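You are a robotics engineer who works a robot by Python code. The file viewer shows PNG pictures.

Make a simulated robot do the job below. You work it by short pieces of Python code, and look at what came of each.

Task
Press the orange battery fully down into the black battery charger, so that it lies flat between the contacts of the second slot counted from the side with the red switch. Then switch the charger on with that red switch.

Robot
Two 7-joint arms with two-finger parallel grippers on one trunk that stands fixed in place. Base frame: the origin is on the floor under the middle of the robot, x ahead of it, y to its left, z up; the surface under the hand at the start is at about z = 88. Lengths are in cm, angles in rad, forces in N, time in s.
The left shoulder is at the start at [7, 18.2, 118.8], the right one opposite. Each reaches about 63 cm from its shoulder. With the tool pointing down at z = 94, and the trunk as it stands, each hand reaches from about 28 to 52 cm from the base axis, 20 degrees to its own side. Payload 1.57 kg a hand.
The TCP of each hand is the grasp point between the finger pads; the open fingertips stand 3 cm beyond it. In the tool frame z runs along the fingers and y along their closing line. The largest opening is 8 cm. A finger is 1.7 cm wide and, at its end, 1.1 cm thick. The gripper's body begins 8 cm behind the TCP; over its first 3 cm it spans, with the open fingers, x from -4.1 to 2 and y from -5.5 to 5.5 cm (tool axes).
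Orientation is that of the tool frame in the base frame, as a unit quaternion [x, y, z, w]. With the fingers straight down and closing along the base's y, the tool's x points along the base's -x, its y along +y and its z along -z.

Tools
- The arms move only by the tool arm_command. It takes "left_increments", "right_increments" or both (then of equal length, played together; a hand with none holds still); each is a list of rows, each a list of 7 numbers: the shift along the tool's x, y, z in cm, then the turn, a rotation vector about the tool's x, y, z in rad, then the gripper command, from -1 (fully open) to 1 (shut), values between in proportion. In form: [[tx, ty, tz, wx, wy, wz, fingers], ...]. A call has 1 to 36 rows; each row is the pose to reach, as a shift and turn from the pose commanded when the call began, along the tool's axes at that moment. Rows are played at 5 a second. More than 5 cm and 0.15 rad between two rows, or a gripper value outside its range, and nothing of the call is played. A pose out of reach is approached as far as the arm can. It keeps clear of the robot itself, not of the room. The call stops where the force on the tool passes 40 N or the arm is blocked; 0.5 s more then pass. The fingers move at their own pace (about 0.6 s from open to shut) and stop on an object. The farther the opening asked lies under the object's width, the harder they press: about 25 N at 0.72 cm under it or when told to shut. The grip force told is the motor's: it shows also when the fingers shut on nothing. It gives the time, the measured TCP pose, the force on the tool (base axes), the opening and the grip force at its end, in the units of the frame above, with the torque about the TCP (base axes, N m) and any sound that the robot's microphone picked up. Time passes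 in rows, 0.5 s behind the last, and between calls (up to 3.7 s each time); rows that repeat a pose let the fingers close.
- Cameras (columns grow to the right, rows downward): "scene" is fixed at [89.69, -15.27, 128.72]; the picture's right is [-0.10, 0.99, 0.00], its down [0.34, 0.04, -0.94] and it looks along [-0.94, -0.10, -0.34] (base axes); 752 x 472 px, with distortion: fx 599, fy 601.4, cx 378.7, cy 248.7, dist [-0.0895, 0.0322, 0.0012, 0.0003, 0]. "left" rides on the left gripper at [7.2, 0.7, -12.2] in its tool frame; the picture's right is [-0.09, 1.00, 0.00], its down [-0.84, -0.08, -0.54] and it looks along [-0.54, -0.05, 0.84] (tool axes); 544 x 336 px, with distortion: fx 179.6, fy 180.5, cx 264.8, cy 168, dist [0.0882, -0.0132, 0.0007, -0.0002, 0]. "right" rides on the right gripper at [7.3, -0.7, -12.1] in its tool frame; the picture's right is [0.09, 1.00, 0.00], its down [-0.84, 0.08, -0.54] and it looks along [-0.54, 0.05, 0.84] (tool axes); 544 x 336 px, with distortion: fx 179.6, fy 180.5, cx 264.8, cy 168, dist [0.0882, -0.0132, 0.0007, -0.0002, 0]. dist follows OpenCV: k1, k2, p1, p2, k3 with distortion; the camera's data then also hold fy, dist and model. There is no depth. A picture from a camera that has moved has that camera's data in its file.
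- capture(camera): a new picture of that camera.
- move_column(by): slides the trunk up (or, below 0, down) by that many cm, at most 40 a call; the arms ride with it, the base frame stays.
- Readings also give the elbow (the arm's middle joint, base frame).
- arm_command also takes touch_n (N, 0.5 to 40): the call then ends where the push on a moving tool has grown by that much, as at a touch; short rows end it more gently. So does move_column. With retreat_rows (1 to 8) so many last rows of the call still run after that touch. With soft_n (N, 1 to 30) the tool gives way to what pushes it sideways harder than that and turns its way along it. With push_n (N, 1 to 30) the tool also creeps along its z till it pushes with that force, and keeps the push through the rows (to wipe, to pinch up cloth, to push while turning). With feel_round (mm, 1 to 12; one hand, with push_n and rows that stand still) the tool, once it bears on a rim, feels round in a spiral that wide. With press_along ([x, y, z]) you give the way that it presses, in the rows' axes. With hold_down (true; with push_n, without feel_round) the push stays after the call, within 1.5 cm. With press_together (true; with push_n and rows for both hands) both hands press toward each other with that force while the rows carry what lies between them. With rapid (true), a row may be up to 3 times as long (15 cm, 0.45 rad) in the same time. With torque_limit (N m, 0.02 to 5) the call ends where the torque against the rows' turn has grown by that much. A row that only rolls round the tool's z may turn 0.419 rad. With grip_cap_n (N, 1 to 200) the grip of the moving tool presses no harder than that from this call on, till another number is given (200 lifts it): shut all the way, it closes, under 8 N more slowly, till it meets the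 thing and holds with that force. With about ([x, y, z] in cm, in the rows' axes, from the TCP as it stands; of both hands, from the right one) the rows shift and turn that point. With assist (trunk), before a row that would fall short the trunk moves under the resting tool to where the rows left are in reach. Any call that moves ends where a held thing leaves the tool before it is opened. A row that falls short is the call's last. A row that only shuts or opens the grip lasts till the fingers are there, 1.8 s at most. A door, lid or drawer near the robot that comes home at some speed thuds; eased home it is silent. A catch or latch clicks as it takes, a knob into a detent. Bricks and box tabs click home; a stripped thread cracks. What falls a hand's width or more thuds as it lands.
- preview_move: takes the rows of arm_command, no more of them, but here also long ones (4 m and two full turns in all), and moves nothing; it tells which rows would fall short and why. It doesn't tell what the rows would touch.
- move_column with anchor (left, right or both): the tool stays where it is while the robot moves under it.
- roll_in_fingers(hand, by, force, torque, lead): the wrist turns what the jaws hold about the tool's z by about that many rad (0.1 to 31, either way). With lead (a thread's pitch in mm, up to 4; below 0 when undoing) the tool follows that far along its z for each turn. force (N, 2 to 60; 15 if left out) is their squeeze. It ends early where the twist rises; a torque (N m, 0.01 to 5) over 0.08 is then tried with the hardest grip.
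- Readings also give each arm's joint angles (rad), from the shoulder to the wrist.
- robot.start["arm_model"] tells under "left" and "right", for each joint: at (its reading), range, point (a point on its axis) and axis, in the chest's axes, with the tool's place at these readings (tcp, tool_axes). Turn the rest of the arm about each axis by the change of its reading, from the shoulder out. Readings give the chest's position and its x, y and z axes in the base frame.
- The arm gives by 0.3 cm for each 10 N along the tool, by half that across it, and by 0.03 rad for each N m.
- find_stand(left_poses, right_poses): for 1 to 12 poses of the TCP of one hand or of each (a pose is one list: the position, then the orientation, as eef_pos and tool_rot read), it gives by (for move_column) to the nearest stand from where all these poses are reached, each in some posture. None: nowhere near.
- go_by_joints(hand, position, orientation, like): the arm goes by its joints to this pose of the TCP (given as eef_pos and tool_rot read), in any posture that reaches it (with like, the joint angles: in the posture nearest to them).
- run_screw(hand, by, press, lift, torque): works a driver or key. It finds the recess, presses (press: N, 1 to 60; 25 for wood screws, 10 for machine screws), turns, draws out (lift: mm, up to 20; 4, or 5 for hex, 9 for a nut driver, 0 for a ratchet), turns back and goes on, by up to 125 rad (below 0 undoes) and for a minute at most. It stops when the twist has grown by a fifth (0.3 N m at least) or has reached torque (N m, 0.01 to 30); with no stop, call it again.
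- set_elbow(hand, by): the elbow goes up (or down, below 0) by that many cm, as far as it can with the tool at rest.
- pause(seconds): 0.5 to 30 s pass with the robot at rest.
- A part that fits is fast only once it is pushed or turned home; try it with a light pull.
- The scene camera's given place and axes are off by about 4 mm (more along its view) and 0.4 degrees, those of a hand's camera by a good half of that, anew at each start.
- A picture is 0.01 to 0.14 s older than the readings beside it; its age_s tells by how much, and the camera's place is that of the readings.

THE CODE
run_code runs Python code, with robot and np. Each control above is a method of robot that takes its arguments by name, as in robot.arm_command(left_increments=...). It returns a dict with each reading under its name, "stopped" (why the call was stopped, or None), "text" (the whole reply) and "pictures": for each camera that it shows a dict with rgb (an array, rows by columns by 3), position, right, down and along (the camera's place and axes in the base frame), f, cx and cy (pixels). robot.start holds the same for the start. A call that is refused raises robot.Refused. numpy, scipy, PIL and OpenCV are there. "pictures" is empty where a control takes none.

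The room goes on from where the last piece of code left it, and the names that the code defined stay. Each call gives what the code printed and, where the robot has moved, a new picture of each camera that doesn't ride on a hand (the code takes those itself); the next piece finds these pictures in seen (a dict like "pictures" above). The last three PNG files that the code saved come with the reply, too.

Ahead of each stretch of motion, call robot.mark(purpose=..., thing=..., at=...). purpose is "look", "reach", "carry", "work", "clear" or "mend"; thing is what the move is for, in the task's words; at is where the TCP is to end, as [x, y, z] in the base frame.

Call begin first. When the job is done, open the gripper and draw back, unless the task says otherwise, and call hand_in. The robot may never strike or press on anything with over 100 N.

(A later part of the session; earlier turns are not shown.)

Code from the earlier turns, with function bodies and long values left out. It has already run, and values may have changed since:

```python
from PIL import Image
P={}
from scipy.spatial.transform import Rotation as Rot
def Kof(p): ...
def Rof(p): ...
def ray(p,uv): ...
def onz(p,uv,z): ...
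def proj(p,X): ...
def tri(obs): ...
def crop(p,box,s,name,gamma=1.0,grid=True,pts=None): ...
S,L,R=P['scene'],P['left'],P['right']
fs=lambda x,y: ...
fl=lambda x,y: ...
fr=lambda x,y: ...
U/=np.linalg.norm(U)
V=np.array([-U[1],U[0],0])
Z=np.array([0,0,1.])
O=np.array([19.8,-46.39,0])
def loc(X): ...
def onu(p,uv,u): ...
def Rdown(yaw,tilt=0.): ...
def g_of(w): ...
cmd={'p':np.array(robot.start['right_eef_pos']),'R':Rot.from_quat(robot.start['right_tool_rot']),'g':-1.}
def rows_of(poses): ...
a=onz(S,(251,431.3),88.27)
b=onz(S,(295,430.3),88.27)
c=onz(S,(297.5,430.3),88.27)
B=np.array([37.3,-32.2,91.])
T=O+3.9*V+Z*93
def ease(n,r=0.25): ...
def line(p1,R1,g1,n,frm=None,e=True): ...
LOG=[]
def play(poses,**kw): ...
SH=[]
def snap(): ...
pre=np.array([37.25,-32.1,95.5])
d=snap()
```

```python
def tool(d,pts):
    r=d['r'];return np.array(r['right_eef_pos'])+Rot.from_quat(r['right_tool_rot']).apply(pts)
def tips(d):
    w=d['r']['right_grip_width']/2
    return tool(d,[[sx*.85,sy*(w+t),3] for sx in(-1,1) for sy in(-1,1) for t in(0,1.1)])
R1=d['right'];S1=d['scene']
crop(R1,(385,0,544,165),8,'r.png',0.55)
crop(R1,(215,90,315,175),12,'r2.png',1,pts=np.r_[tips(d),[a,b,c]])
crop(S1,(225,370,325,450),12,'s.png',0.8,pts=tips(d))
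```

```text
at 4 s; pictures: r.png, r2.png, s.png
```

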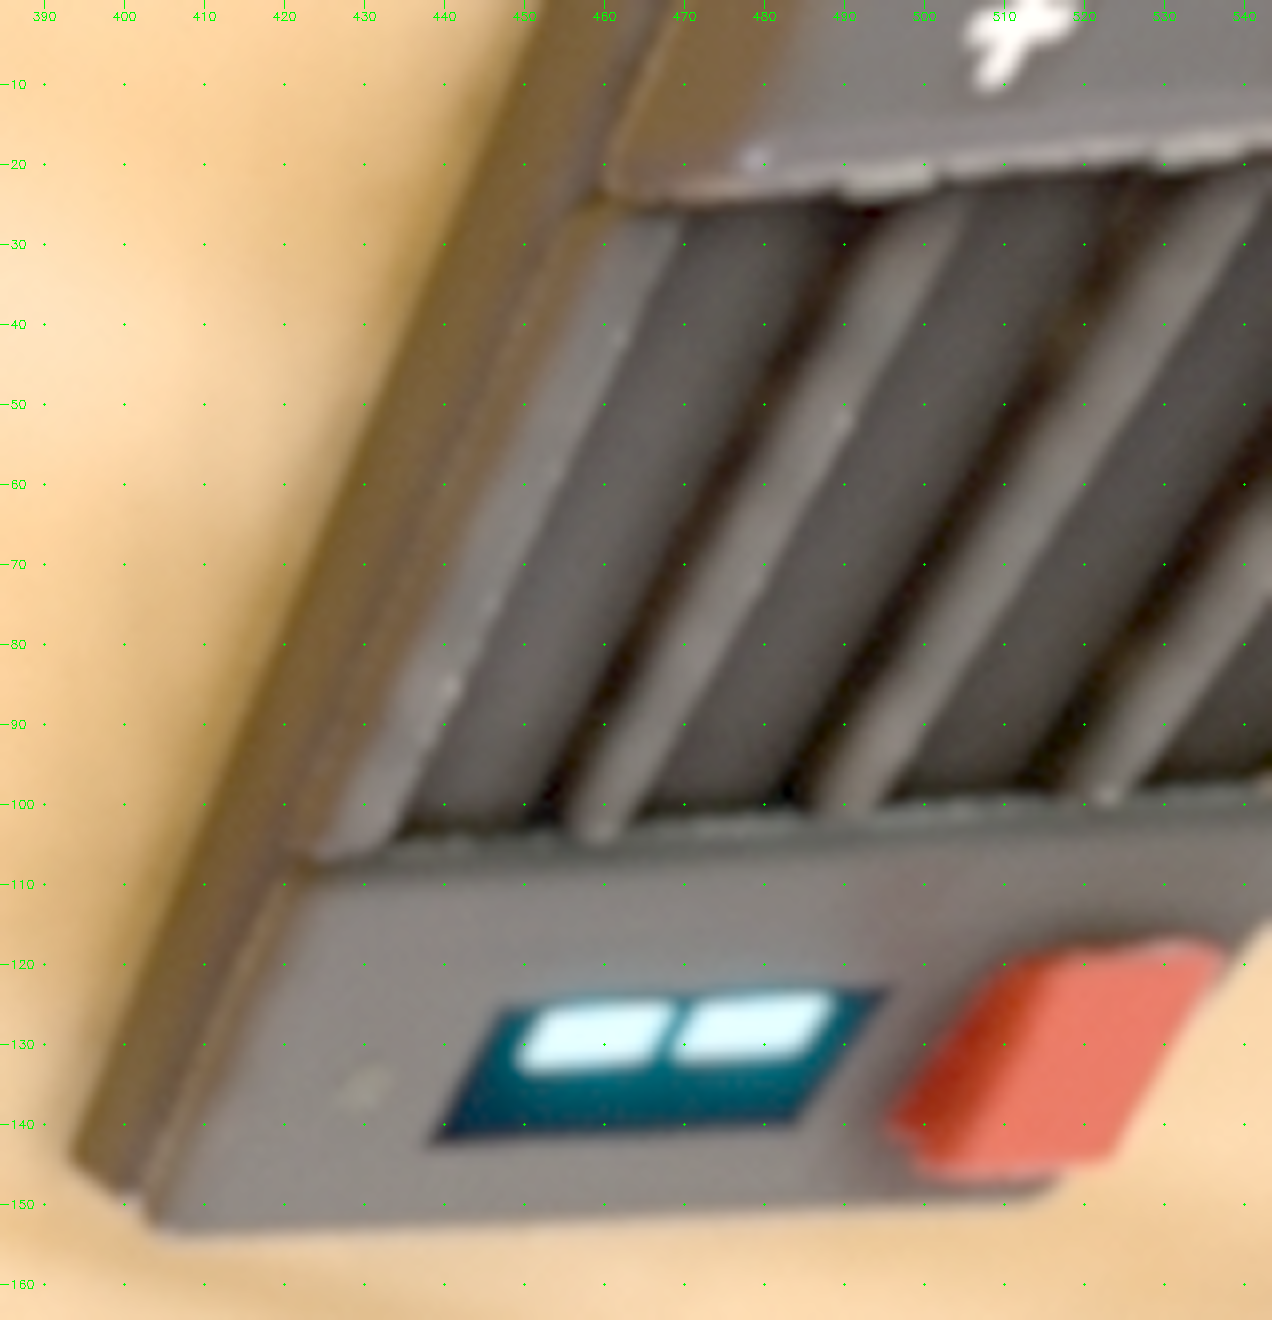

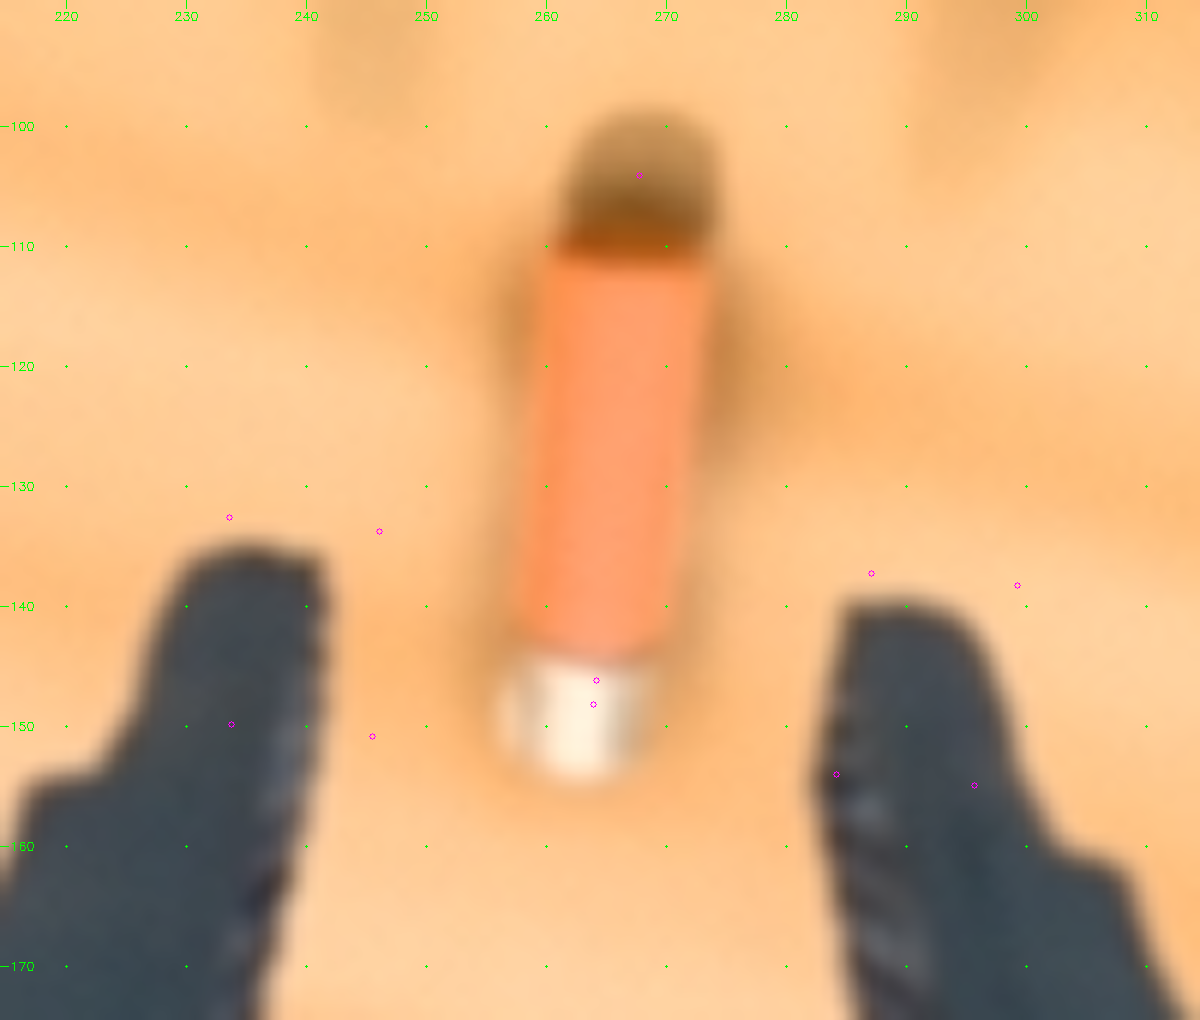

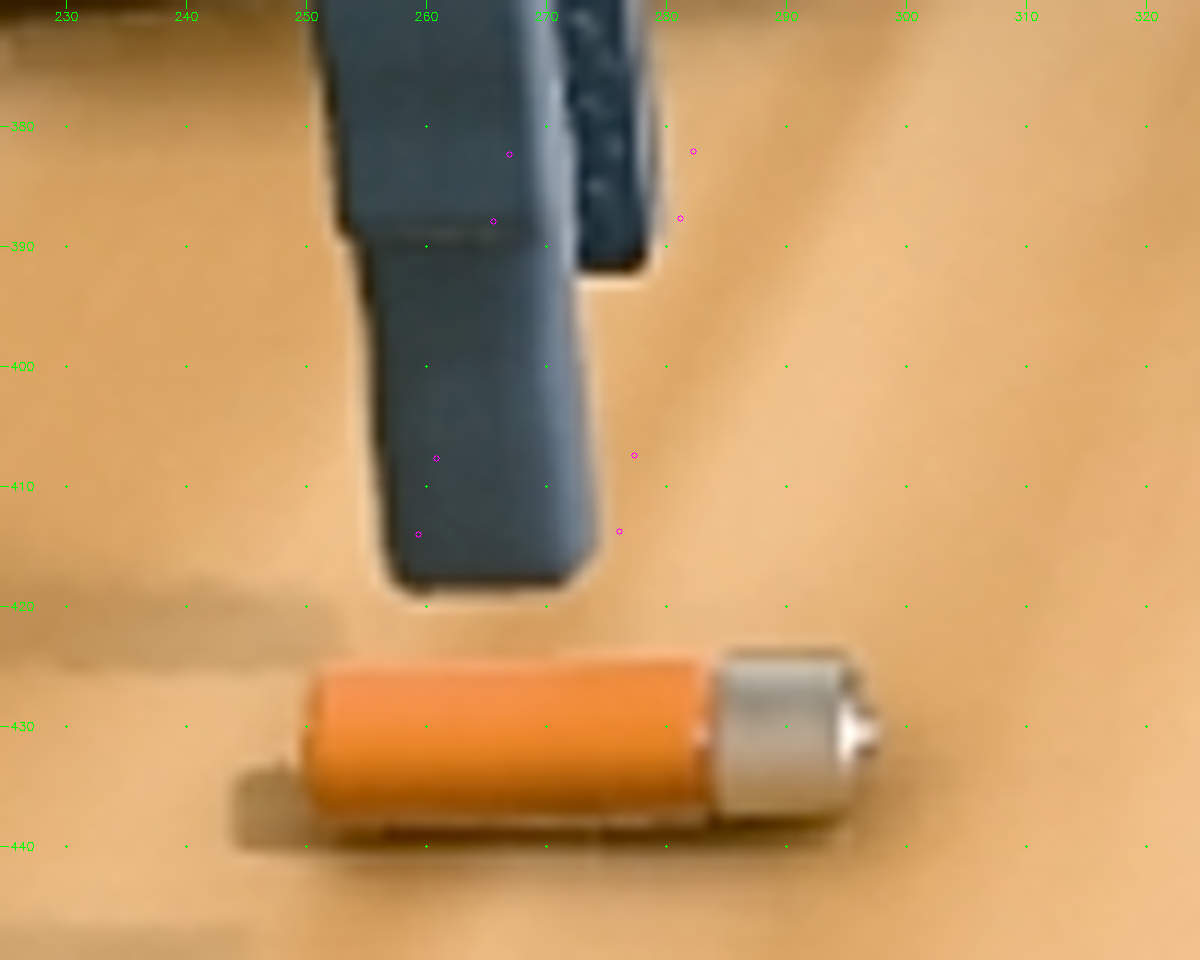

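```python
def tooll(d,pts):
    r=d['r'];return np.array(r['left_eef_pos'])+Rot.from_quat(r['left_tool_rot']).apply(pts)
lt=tooll(SH[0],[[sx*.85,sy*(4+t),3] for sx in(-1,1) for sy in(-1,1) for t in(0,1.1)])
crop(S,(240,115,355,170),10,'a.png',0.7,pts=tips(SH[0]))
crop(S,(482,110,597,165),10,'b.png',0.7,pts=lt)
Image.fromarray(np.vstack([np.array(Image.open('a.png')),np.array(Image.open('b.png'))])).save('s.png')
crop(R,(175,120,350,180),8,'a.png',0.7,pts=tips(SH[0]))
crop(L,(175,120,350,180),8,'b.png',0.7,pts=lt)
Image.fromarray(np.vstack([np.array(Image.open('a.png')),np.array(Image.open('b.png'))])).save('r.png')
import os;os.remove('a.png');os.remove('b.png')
crop(d['left'],(10,30,200,200),7,'l.png',0.7,pts=tips(d))
```

```text
at 4 s; pictures: s.png, r.png, l.png
```

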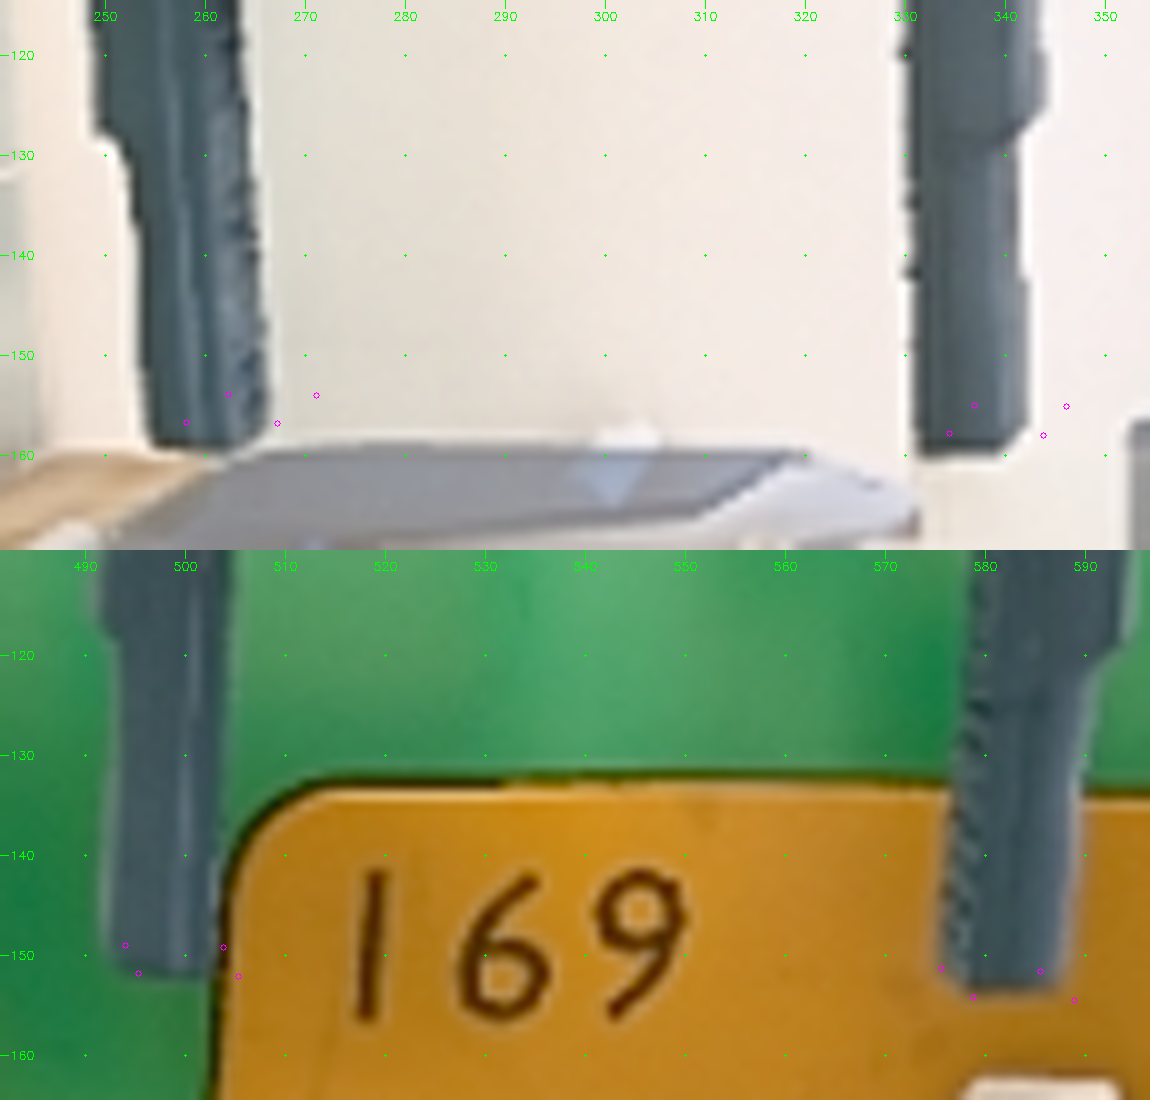

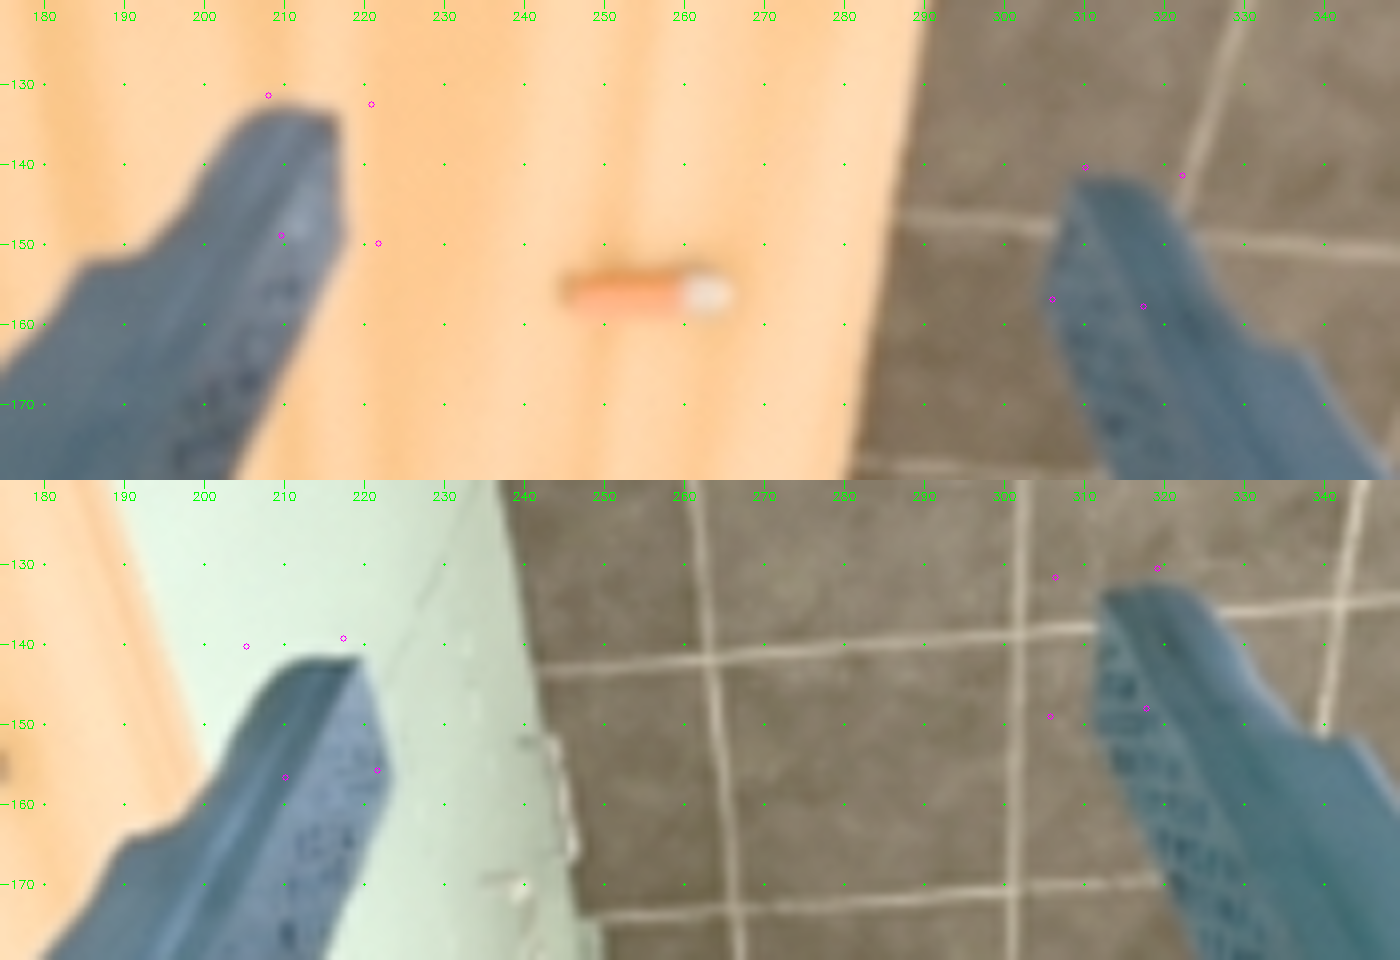

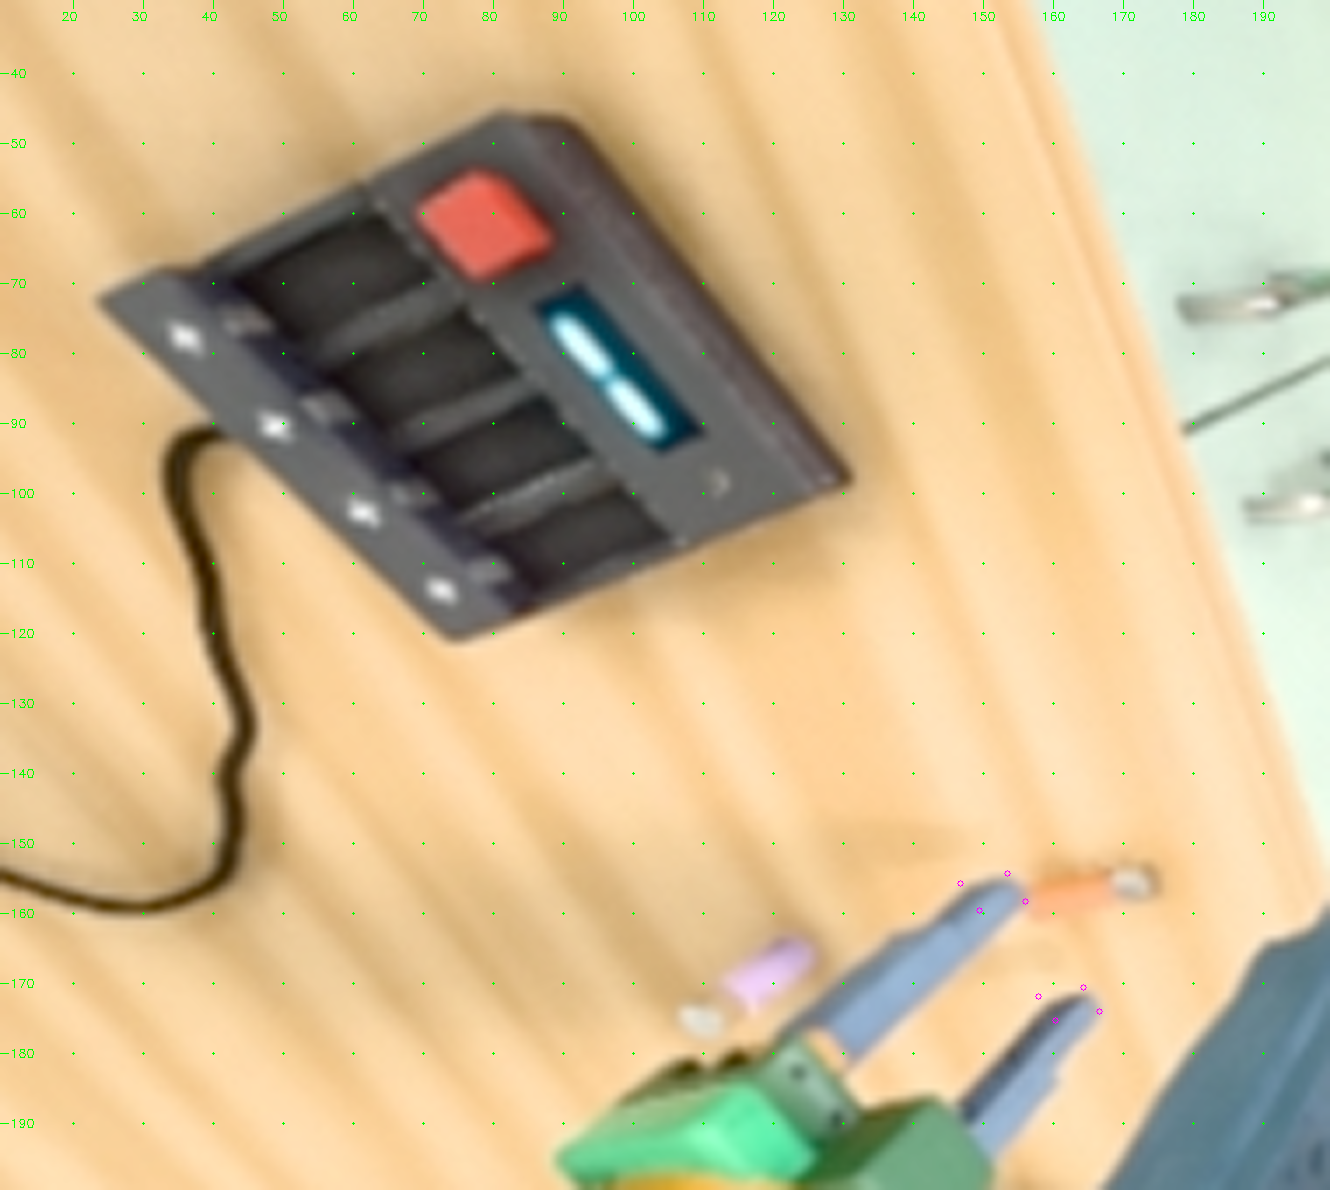

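```python
from scipy.optimize import least_squares
# observations: (shot,cam,name or fn,uv,sigma)
OBS=[]
def ob(k,c,n,uv,s=.5): OBS.append((k,c,n,np.array(uv,float),s))
for n,s,l,r in [('p1',(207.7,321.8),(36.2,77.6),(181.2,61.8)),('p2',(206.2,329.4),(49,90.3),(186.8,76.4)),('p3',(204.5,337.4),(61.6,102.6),(192.3,90.3)),('p4',(202.8,345.8),(72.7,113.7),(197.2,102.6)),
  ('scr1',(266.7,328.5),(86.3,72.8),(229.2,66.5)),('scr2',(279.8,327.5),(92.7,70),(238,65)),('scr3',(280.3,341.2),(110.3,91.3),(243,87.5)),('scr4',(266.7,342.3),(104.2,94),(235,89)),('led',(274.2,345.5),(111.7,98),(241.2,94)),
  ('d1',(270,332.1),(92.7,78.5),(233.5,72.6)),('d2',(270.2,337.7),(100.7,88),(236,82.2))]:
    sg=.3 if n[0] in 'pd' else .6
    ob(0,'scene',n,s,sg);ob(0,'left',n,l,sg);ob(0,'right',n,r,sg)
for n,uv in [('p4',(511.8,3.2)),('scr1',(496,122.8)),('scr2',(484,139.7)),('scr3',(437.8,142.7)),('scr4',(447.2,125.5)),('led',(430,135.4)),('d1',(478.7,127.8)),('d2',(459,129.1)),('bm',(267.8,105))]: ob(1,'right',n,uv)
ob(0,'scene','bm',(250.8,431.3));ob(0,'scene','bp',(297.3,430.4));ob(0,'right','bp',(266.5,156),1);ob(0,'left','bp',(175,155.5),1);ob(0,'right','bm',(246.5,156.8),1);ob(0,'left','bm',(157.8,157.8),1)
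# finger points: ('F',hand,sx,sy,t)
for k,c,h,uvs in [(0,'right','right',[(217,133.7),(308.5,141.5),(218.2,150),(304,157)]),(1,'right','right',[(241.8,135.3),(284.8,139.3),(241.5,151.5),(282,155)]),(0,'left','left',[(219.7,141.3),(312,133.2),(223.7,157),(311.3,149)])]:
    for (sx,sy),uv in zip([(1,-1),(1,1),(-1,-1),(-1,1)],uvs): ob(k,c,('F',h,sx,sy,0),uv,.5 if sx>0 else .8)
ob(0,'scene',('F','right',-1,-1,.5),(258.5,159.6));ob(0,'scene',('F','right',-1,1,.5),(335.8,160.5))
ob(0,'scene',('F','left',-1,-1,.5),(498,152.5));ob(0,'scene',('F','left',-1,1,.5),(582.7,153.8))
ob(1,'scene',('F','right',0,-1,1.0),(264.3,418.8));ob(1,'scene',('F','right',-1,1,0),(278.5,392.2))
def fixcam(k,c,cp,sp):
    p=dict(SH[k][c]);Rm=Rof(p);e=cp[c]
    pos=p['position']+Rm.T@e[:3];Rm=Rot.from_rotvec(e[3:]).as_matrix()@Rm
    if c!='scene' and (k,c) in sp:
        s=sp[(k,c)];t=np.array(SH[k]['r'][c+'_eef_pos']);Q=Rot.from_rotvec(s[3:]);pos=t+s[:3]+Q.apply(pos-t);Rm=Rm@Q.as_matrix().T
    p['position']=pos;p['right'],p['down'],p['along']=Rm;return p
def BA(extra=None,sp_s=(.06,.002)):
    names=sorted({o[2] for o in OBS if isinstance(o[2],str)});keys=sorted({(o[0],o[1]) for o in OBS if o[1]!='scene'}|{(o[0],o[2][1]) for o in OBS if not isinstance(o[2],str)})
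    X0=[tri([(SH[o[0]][o[1]],o[3]) for o in OBS if o[2]==n])[0] for n in names]
    def un(x):
        cp={c:x[6*i:6*i+6] for i,c in enumerate(['scene','left','right'])};f=x[18:21]
        sp={k:x[21+6*i:27+6*i] for i,k in enumerate(keys)};X=dict(zip(names,x[21+6*len(keys):].reshape(-1,3)));return cp,f,sp,X
    def res(x,v=False):
        cp,f,sp,X=un(x);cams={};out=[]
        for k,c,n,uv,s in OBS:
            if (k,c) not in cams: cams[k,c]=fixcam(k,c,cp,sp)
            if isinstance(n,str): Y=X[n]
            else:
                _,h,sx,sy,t=n;r=SH[k]['r'];e=sp[(k,h)]
                Y=np.array(r[h+'_eef_pos'])+e[:3]+(Rot.from_rotvec(e[3:])*Rot.from_quat(r[h+'_tool_rot'])).apply([sx*(.8+f[0]),sy*(r[h+'_grip_width']/2+f[1]+t),3+f[2]])
            e=proj(cams[k,c],Y)[0]-uv;out+=list(e/s)
            if v and np.abs(e/s).max()>1.5: print(k,c,n,e)
        out+=list(cp['scene']/[.4,.4,.7,.007,.007,.007])
        for c in('left','right'): out+=list(cp[c]/[.22,.22,.35,.004,.004,.004])
        out+=list(f/[.1,.1,.08])
        for k in keys: out+=list(sp[k]/np.repeat(sp_s,3))
        for g in(['p1','p2','p3','p4'],['scr1','scr2','scr3','scr4','d1','d2']):
            z=np.array([X[n][2] for n in g]);out+=list((z-z.mean())/.01)
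        out+=list((X['p1']-2*X['p2']+X['p3'])/.01)+list((X['p2']-2*X['p3']+X['p4'])/.01)+[(X['bm'][2]-X['bp'][2])/.01]
        if extra: out+=extra(X)
        return np.array(out)
    s=least_squares(res,np.r_[np.zeros(21+6*len(keys)),np.ravel(X0)],x_scale='jac')
    res(s.x,True);cp,f,sp,X=un(s.x);sd=un(np.sqrt(np.diag(np.linalg.inv(s.jac.T@s.jac))))
    print('cost',s.cost,len(s.fun));print(cp,f);print(sp)
    for n in names: print(n,X[n],loc(X[n]),sd[3][n])
    return cp,f,sp,X
cp,ff,sp,X=BA()
print(np.linalg.norm(X['bp']-X['bm']),np.degrees(np.arctan2(*(X['bp']-X['bm'])[1::-1])))
Sc=fixcam(0,'scene',cp,sp);Rc=fixcam(1,'right',cp,sp);Lc=fixcam(0,'left',cp,sp)
print('bottom corner',tri([(Sc,(292,365)),(Rc,(393,144.5)),(Lc,(131.5,98))]))
zb=X['bm'][2]
print([onz(Rc,uv,zb) for uv in [(267.8,105),(266.7,115),(264.3,135),(262.7,148.5)]])
print(np.linalg.norm(onz(Rc,(259.7,115),zb)-onz(Rc,(273.5,116.2),zb)))
```

```text
1 right bm [0.366 1.595]
0 scene bm [-1.434  0.593]
0 left bm [-1.507  0.84 ]
1 scene ('F', 'right', 0, -1, 1.0) [ 0.972 -0.015]
cost 34.66676693899193 188
{'scene': array([ 0.166, -0.067,  0.548, -0.003, -0.002, -0.009]), 'left': array([-0.311, -0.117,  0.242, -0.   ,  0.002,  0.   ]), 'right': array([ 0.186, -0.039,  0.038, -0.002, -0.005, -0.   ])} [-0.006  0.079 -0.024]
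{(0, 'left'): array([ 0.005,  0.022,  0.017,  0.   , -0.   ,  0.   ]), (0, 'right'): array([-0.011, -0.005, -0.038,  0.   ,  0.001, -0.001]), (1, 'right'): array([ 0.01 , -0.02 ,  0.021, -0.   ,  0.   ,  0.001])}
bm [ 37.263 -34.631  88.67 ] [20.019  6.518 88.67 ] [0.073 0.068 0.117]
bp [ 36.507 -29.498  88.671] [20.701 11.661 88.671] [0.117 0.078 0.117]
d1 [ 18.139 -37.376  90.639] [ 0.875  9.124 90.639] [0.082 0.074 0.116]
d2 [ 19.73  -36.921  90.642] [ 2.53   9.125 90.642] [0.079 0.072 0.116]
led [ 21.693 -35.865  90.651] [ 4.707  9.602 90.651] [0.092 0.073 0.13 ]
p1 [ 17.424 -46.49   91.423] [-2.312  0.555 91.423] [0.091 0.094 0.118]
p2 [ 19.66  -45.851  91.424] [ 0.013  0.557 91.424] [0.086 0.088 0.118]
p3 [ 21.898 -45.21   91.424] [ 2.341  0.56  91.424] [0.083 0.085 0.118]
p4 [ 24.135 -44.567  91.424] [ 4.669  0.563 91.424] [0.082 0.083 0.118]
scr1 [ 17.199 -38.072  90.64 ] [-0.22   8.712 90.64 ] [0.091 0.079 0.116]
scr2 [ 16.75  -36.484  90.641] [-0.215 10.362 90.641] [0.091 0.078 0.116]
scr3 [ 20.464 -35.383  90.64 ] [ 3.658 10.403 90.64 ] [0.083 0.074 0.116]
scr4 [ 20.941 -37.021  90.64 ] [ 3.667  8.697 90.64 ] [0.084 0.075 0.116]
5.188086752091331 98.36965004149621
bottom corner (array([ 22.289, -33.584,  88.241]), [array([-0.7, -0.5]), array([-0.1,  0.1]), array([ 0.6, -0.1])])
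[array([ 37.339, -34.772,  88.67 ]), array([ 37.207, -33.78 ,  88.67 ]), array([ 36.937, -31.579,  88.67 ]), array([ 36.729, -29.916,  88.67 ])]
1.4536678004322812
at 4 s; pictures: none, as the robot has not moved
```

```python
U=X['p4']-X['p1'];U[2]=0;U/=np.linalg.norm(U);V=np.array([-U[1],U[0],0]);O=X['p2']*[1,1,0]
for n,uv,zs in [('plus wall bottom',(480,24),[89.8,90.5]),('plus top edge',(510,17),[91.4]),('contact edge',(495,24.3),[90.5,91.2]),('contact back',(496,21),[91.2]),('minus wall bottom',(445,103.3),[89.8]),('minus wall top',(450,108),[90.64]),('div end',(459,104.5),[90.5]),('div a',(472,70),[90.5]),('div b',(481.5,70),[90.5]),('div foot',(463,70),[89.8]),
   ('sw',(513,119),[91.1]),('sw',(537.5,117),[91.1]),('sw',(523,144.5),[91.5]),('sw',(499,146.5),[91.5])]:
    print(n,[loc(onz(Rc,uv,z)) for z in zs])
R0c=fixcam(0,'right',cp,sp)
for n,s,l,r0,r1 in [('swA',(264.3,318),(69,59.5),(222,50),(538,117)),('swB',(280.7,314.6),(78.5,53),(237,46.5),(523,144.5)),('swC',(280.7,319.3),(86.5,64),(239.5,60),(499,146.5)),('swD',(264.7,323.2),(78,70),(225.2,63),(513,118.5))]:
    Y,e=tri([(Sc,s),(Lc,l),(R0c,r0),(Rc,r1)]);print(n,loc(Y),e)
def onv(p,uv,v):
    o,dd=ray(p,uv);t=(v-(o-O)@V)/(dd@V);return o+t*dd
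for uv in [(53.5,87),(56.5,90),(58,85.5),(61,88.5)]: print(loc(onv(Lc,uv,1.1)))
for n,s in [('tl',(190.5,351)),('t+r',(209.5,350)),('bl',(193,373.3)),('br',(292,365)),('seaml',(191.5,362.7)),('seamr',(292,354)),('div',(211,356.5)),('div',(254,352.5)),('dt',(254,351.5)),('dtr',(291,348.5))]:
    print(n,loc(onu(Sc,s,6.0)))
```

```text
plus wall bottom [array([ 4.489,  0.883, 89.8  ]), array([ 5.109,  0.894, 90.5  ])]
plus top edge [array([ 4.282,  0.698, 91.4  ])]
contact edge [array([ 4.111,  0.995, 90.5  ]), array([ 4.771,  1.002, 91.2  ])]
contact back [array([ 4.82 ,  0.831, 91.2  ])]
minus wall bottom [array([ 4.05 ,  6.371, 89.8  ])]
minus wall top [array([ 4.214,  6.558, 90.64 ])]
div end [array([ 3.512,  6.353, 90.5  ])]
div a [array([ 3.982,  3.74 , 90.5  ])]
div b [array([ 3.29 ,  3.798, 90.5  ])]
div foot [array([ 4.001,  3.788, 89.8  ])]
sw [array([-0.787,  7.716, 91.1  ])]
sw [array([-2.55 ,  7.661, 91.1  ])]
sw [array([-2.601, 10.002, 91.5  ])]
sw [array([-0.792, 10.101, 91.5  ])]
swA [-2.724  7.723 91.055] [array([-0.7,  0.3]), array([-0.3, -0.4]), array([0.5, 0.4]), array([0.6, 0.4])]
swB [-2.848 10.245 91.285] [array([0.7, 0.4]), array([-0.5, -0.1]), array([-1.1, -0.1]), array([-1.8,  1.3])]
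swC [-0.99  10.22  91.436] [array([0.8, 0.5]), array([0.6, 0.8]), array([-0.9, -0.7]), array([0.8, 0.8])]
swD [-0.899  7.733 91.111] [array([-1. ,  0.5]), array([0.3, 0.3]), array([ 0.6, -0.3]), array([1.5, 0.7])]
[-0.236  1.1   91.23 ]
[ 0.319  1.1   91.228]
[-0.362  1.1   90.215]
[ 0.205  1.1   90.203]
tl [ 6.    -1.414 91.557]
t+r [ 6.     0.935 91.467]
bl [ 6.    -1.481 88.337]
br [ 6.    11.162 88.216]
seaml [ 6.    -1.487 89.884]
seamr [ 6.    11.259 89.836]
div [ 6.     1.022 90.525]
div [ 6.     6.443 90.553]
dt [ 6.     6.455 90.697]
dtr [ 6.    11.179 90.65 ]
at 4 s; pictures: none, as the robot has not moved
```

```python
G=np.array([36.99,-32.17,91.33]);RG=Rdown(277.9)
robot.mark(purpose='reach',thing='orange battery',at=G.tolist())
ps=line(G,RG,g_of(2.6),6)+[(G,RG,1.0)]
r=play(ps)
d=snap()
crop(d['right'],(215,90,315,190),10,'r.png',0.9)
crop(d['scene'],(235,390,325,460),12,'s.png',0.8)
```

```text
stopped: None
t: 6.3
right_eef_pos: [36.95, -32.23, 91.28]
right_tool_rot: [0.753, -0.658, 0.0, 0.001]
right_force: [0.2, 0.8, 0.3]
right_ft_torque: [-0.02, 0.03, 0.0]
right_grip_width: 1.31
right_grip_force: 25.2
right_joint angles: [-1.075, 2.203, 0.489, 1.538, 1.946, -0.942, -1.389]
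right_elbow: [20.03, -35.04, 123.63]
right joints allow a turn about the tool's z of: [4.712, -1.571]
trunk travel left (down, up): [-82.5, 11.5]
chest position: [0.39, -0.13, 118.86]
chest axes: [[1.0, 0.0, -0.0023], [0.0, 1.0, 0.0019], [0.0023, -0.0019, 1.0]]
aim [ 36.99 -32.17  91.33] [ 0.754 -0.657  0.     0.   ]
at 6 s; pictures: scene, r.png, s.png
```

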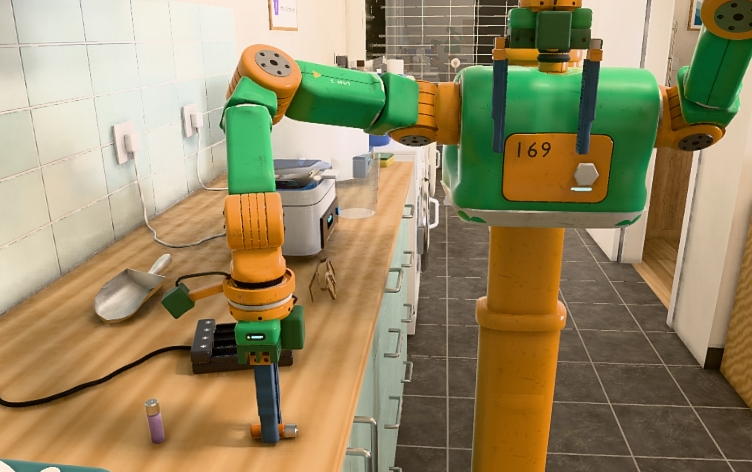

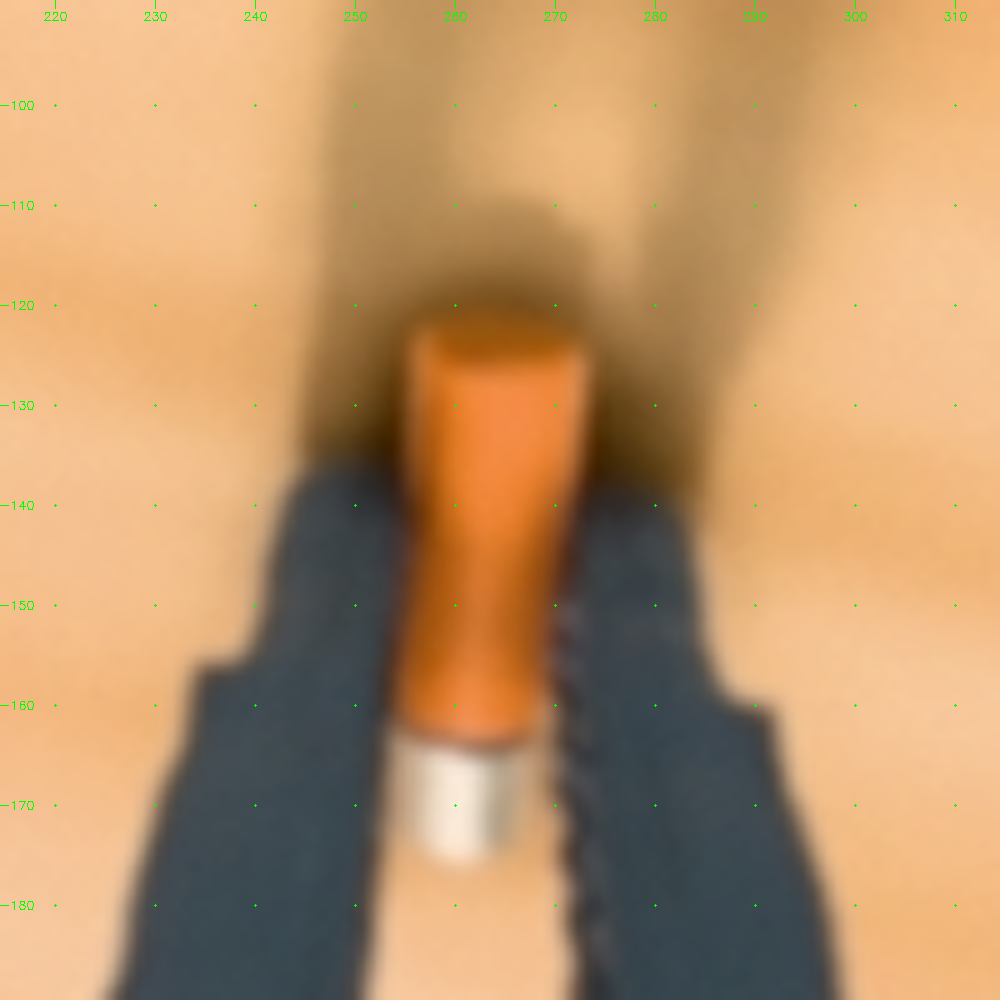

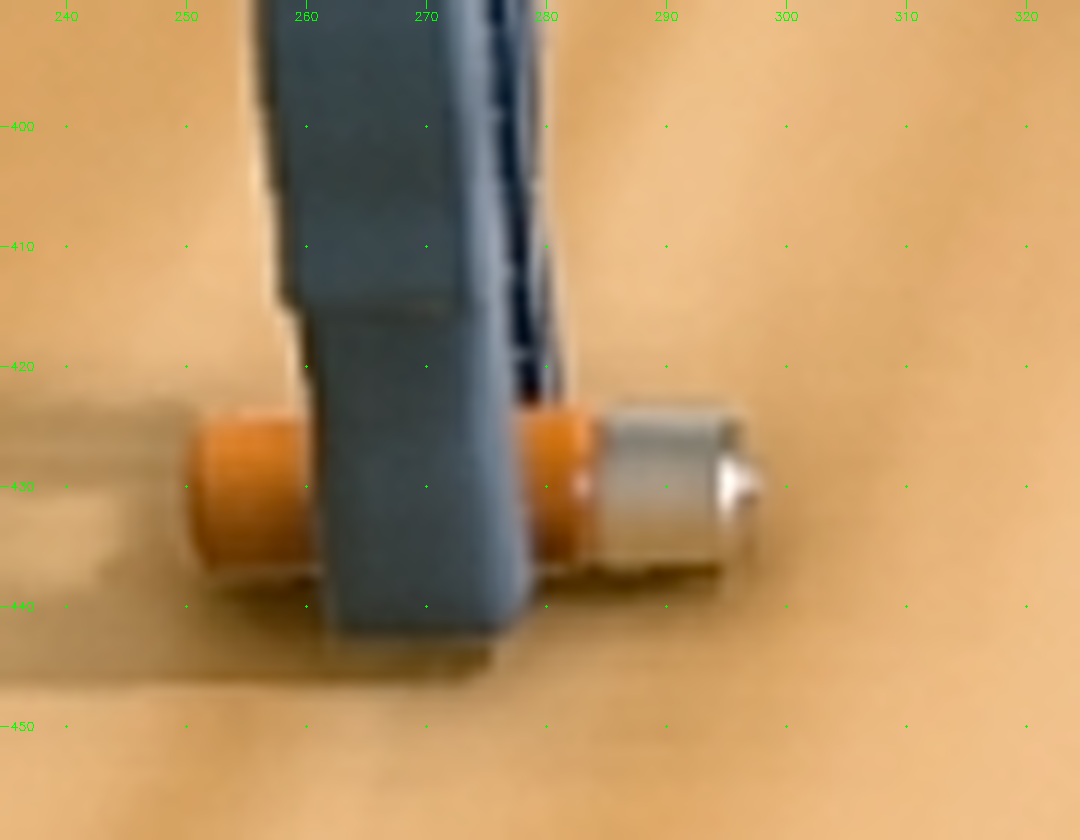

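```python
yawV=np.degrees(np.arctan2(V[1],V[0]));print(yawV)
H=O+3.7*V+Z*95.6
n=26;ss=ease(n,0.2);ps=[]
c0,c1,c2,c3=G,G+Z*10,H+Z*6,H
sr=np.r_[0,ease(n-1,0.2)]
for s,q in zip(ss,sr):
    p=(1-s)**3*c0+3*s*(1-s)**2*c1+3*s*s*(1-s)*c2+s**3*c3
    ps.append((p,Rdown(277.9+(yawV-277.9)*q),1.0))
print(robot.preview_move(right_increments=rows_of(ps))['text'])
robot.mark(purpose='carry',thing='orange battery',at=H.tolist())
r=play(ps)
d=snap()
crop(d['right'],(180,60,350,200),8,'r.png',0.6)
crop(d['scene'],(180,285,305,385),10,'s.png',0.6)
```

```text
105.98745432760145
every row is in reach
stopped: None
t: 12.0
right_eef_pos: [18.5, -42.3, 95.61]
right_tool_rot: [0.602, 0.798, 0.001, 0.003]
right_force: [-0.2, 0.4, -0.5]
right_ft_torque: [0.06, -0.01, 0.02]
right_grip_width: 1.31
right_grip_force: 25.2
right_joint angles: [0.232, 2.258, -1.061, 2.004, 2.096, -0.712, 1.021]
right_elbow: [5.37, -36.33, 131.07]
right joints allow a turn about the tool's z of: [2.443, -4.189]
trunk travel left (down, up): [-82.5, 11.5]
chest position: [0.09, -0.24, 118.94]
chest axes: [[1.0, 0.0, -0.0011], [0.0, 1.0, 0.0024], [0.0011, -0.0024, 1.0]]
aim [ 18.641 -42.294  95.6  ] [0.602 0.799 0.    0.   ]
at 12 s; pictures: scene, r.png, s.png
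```

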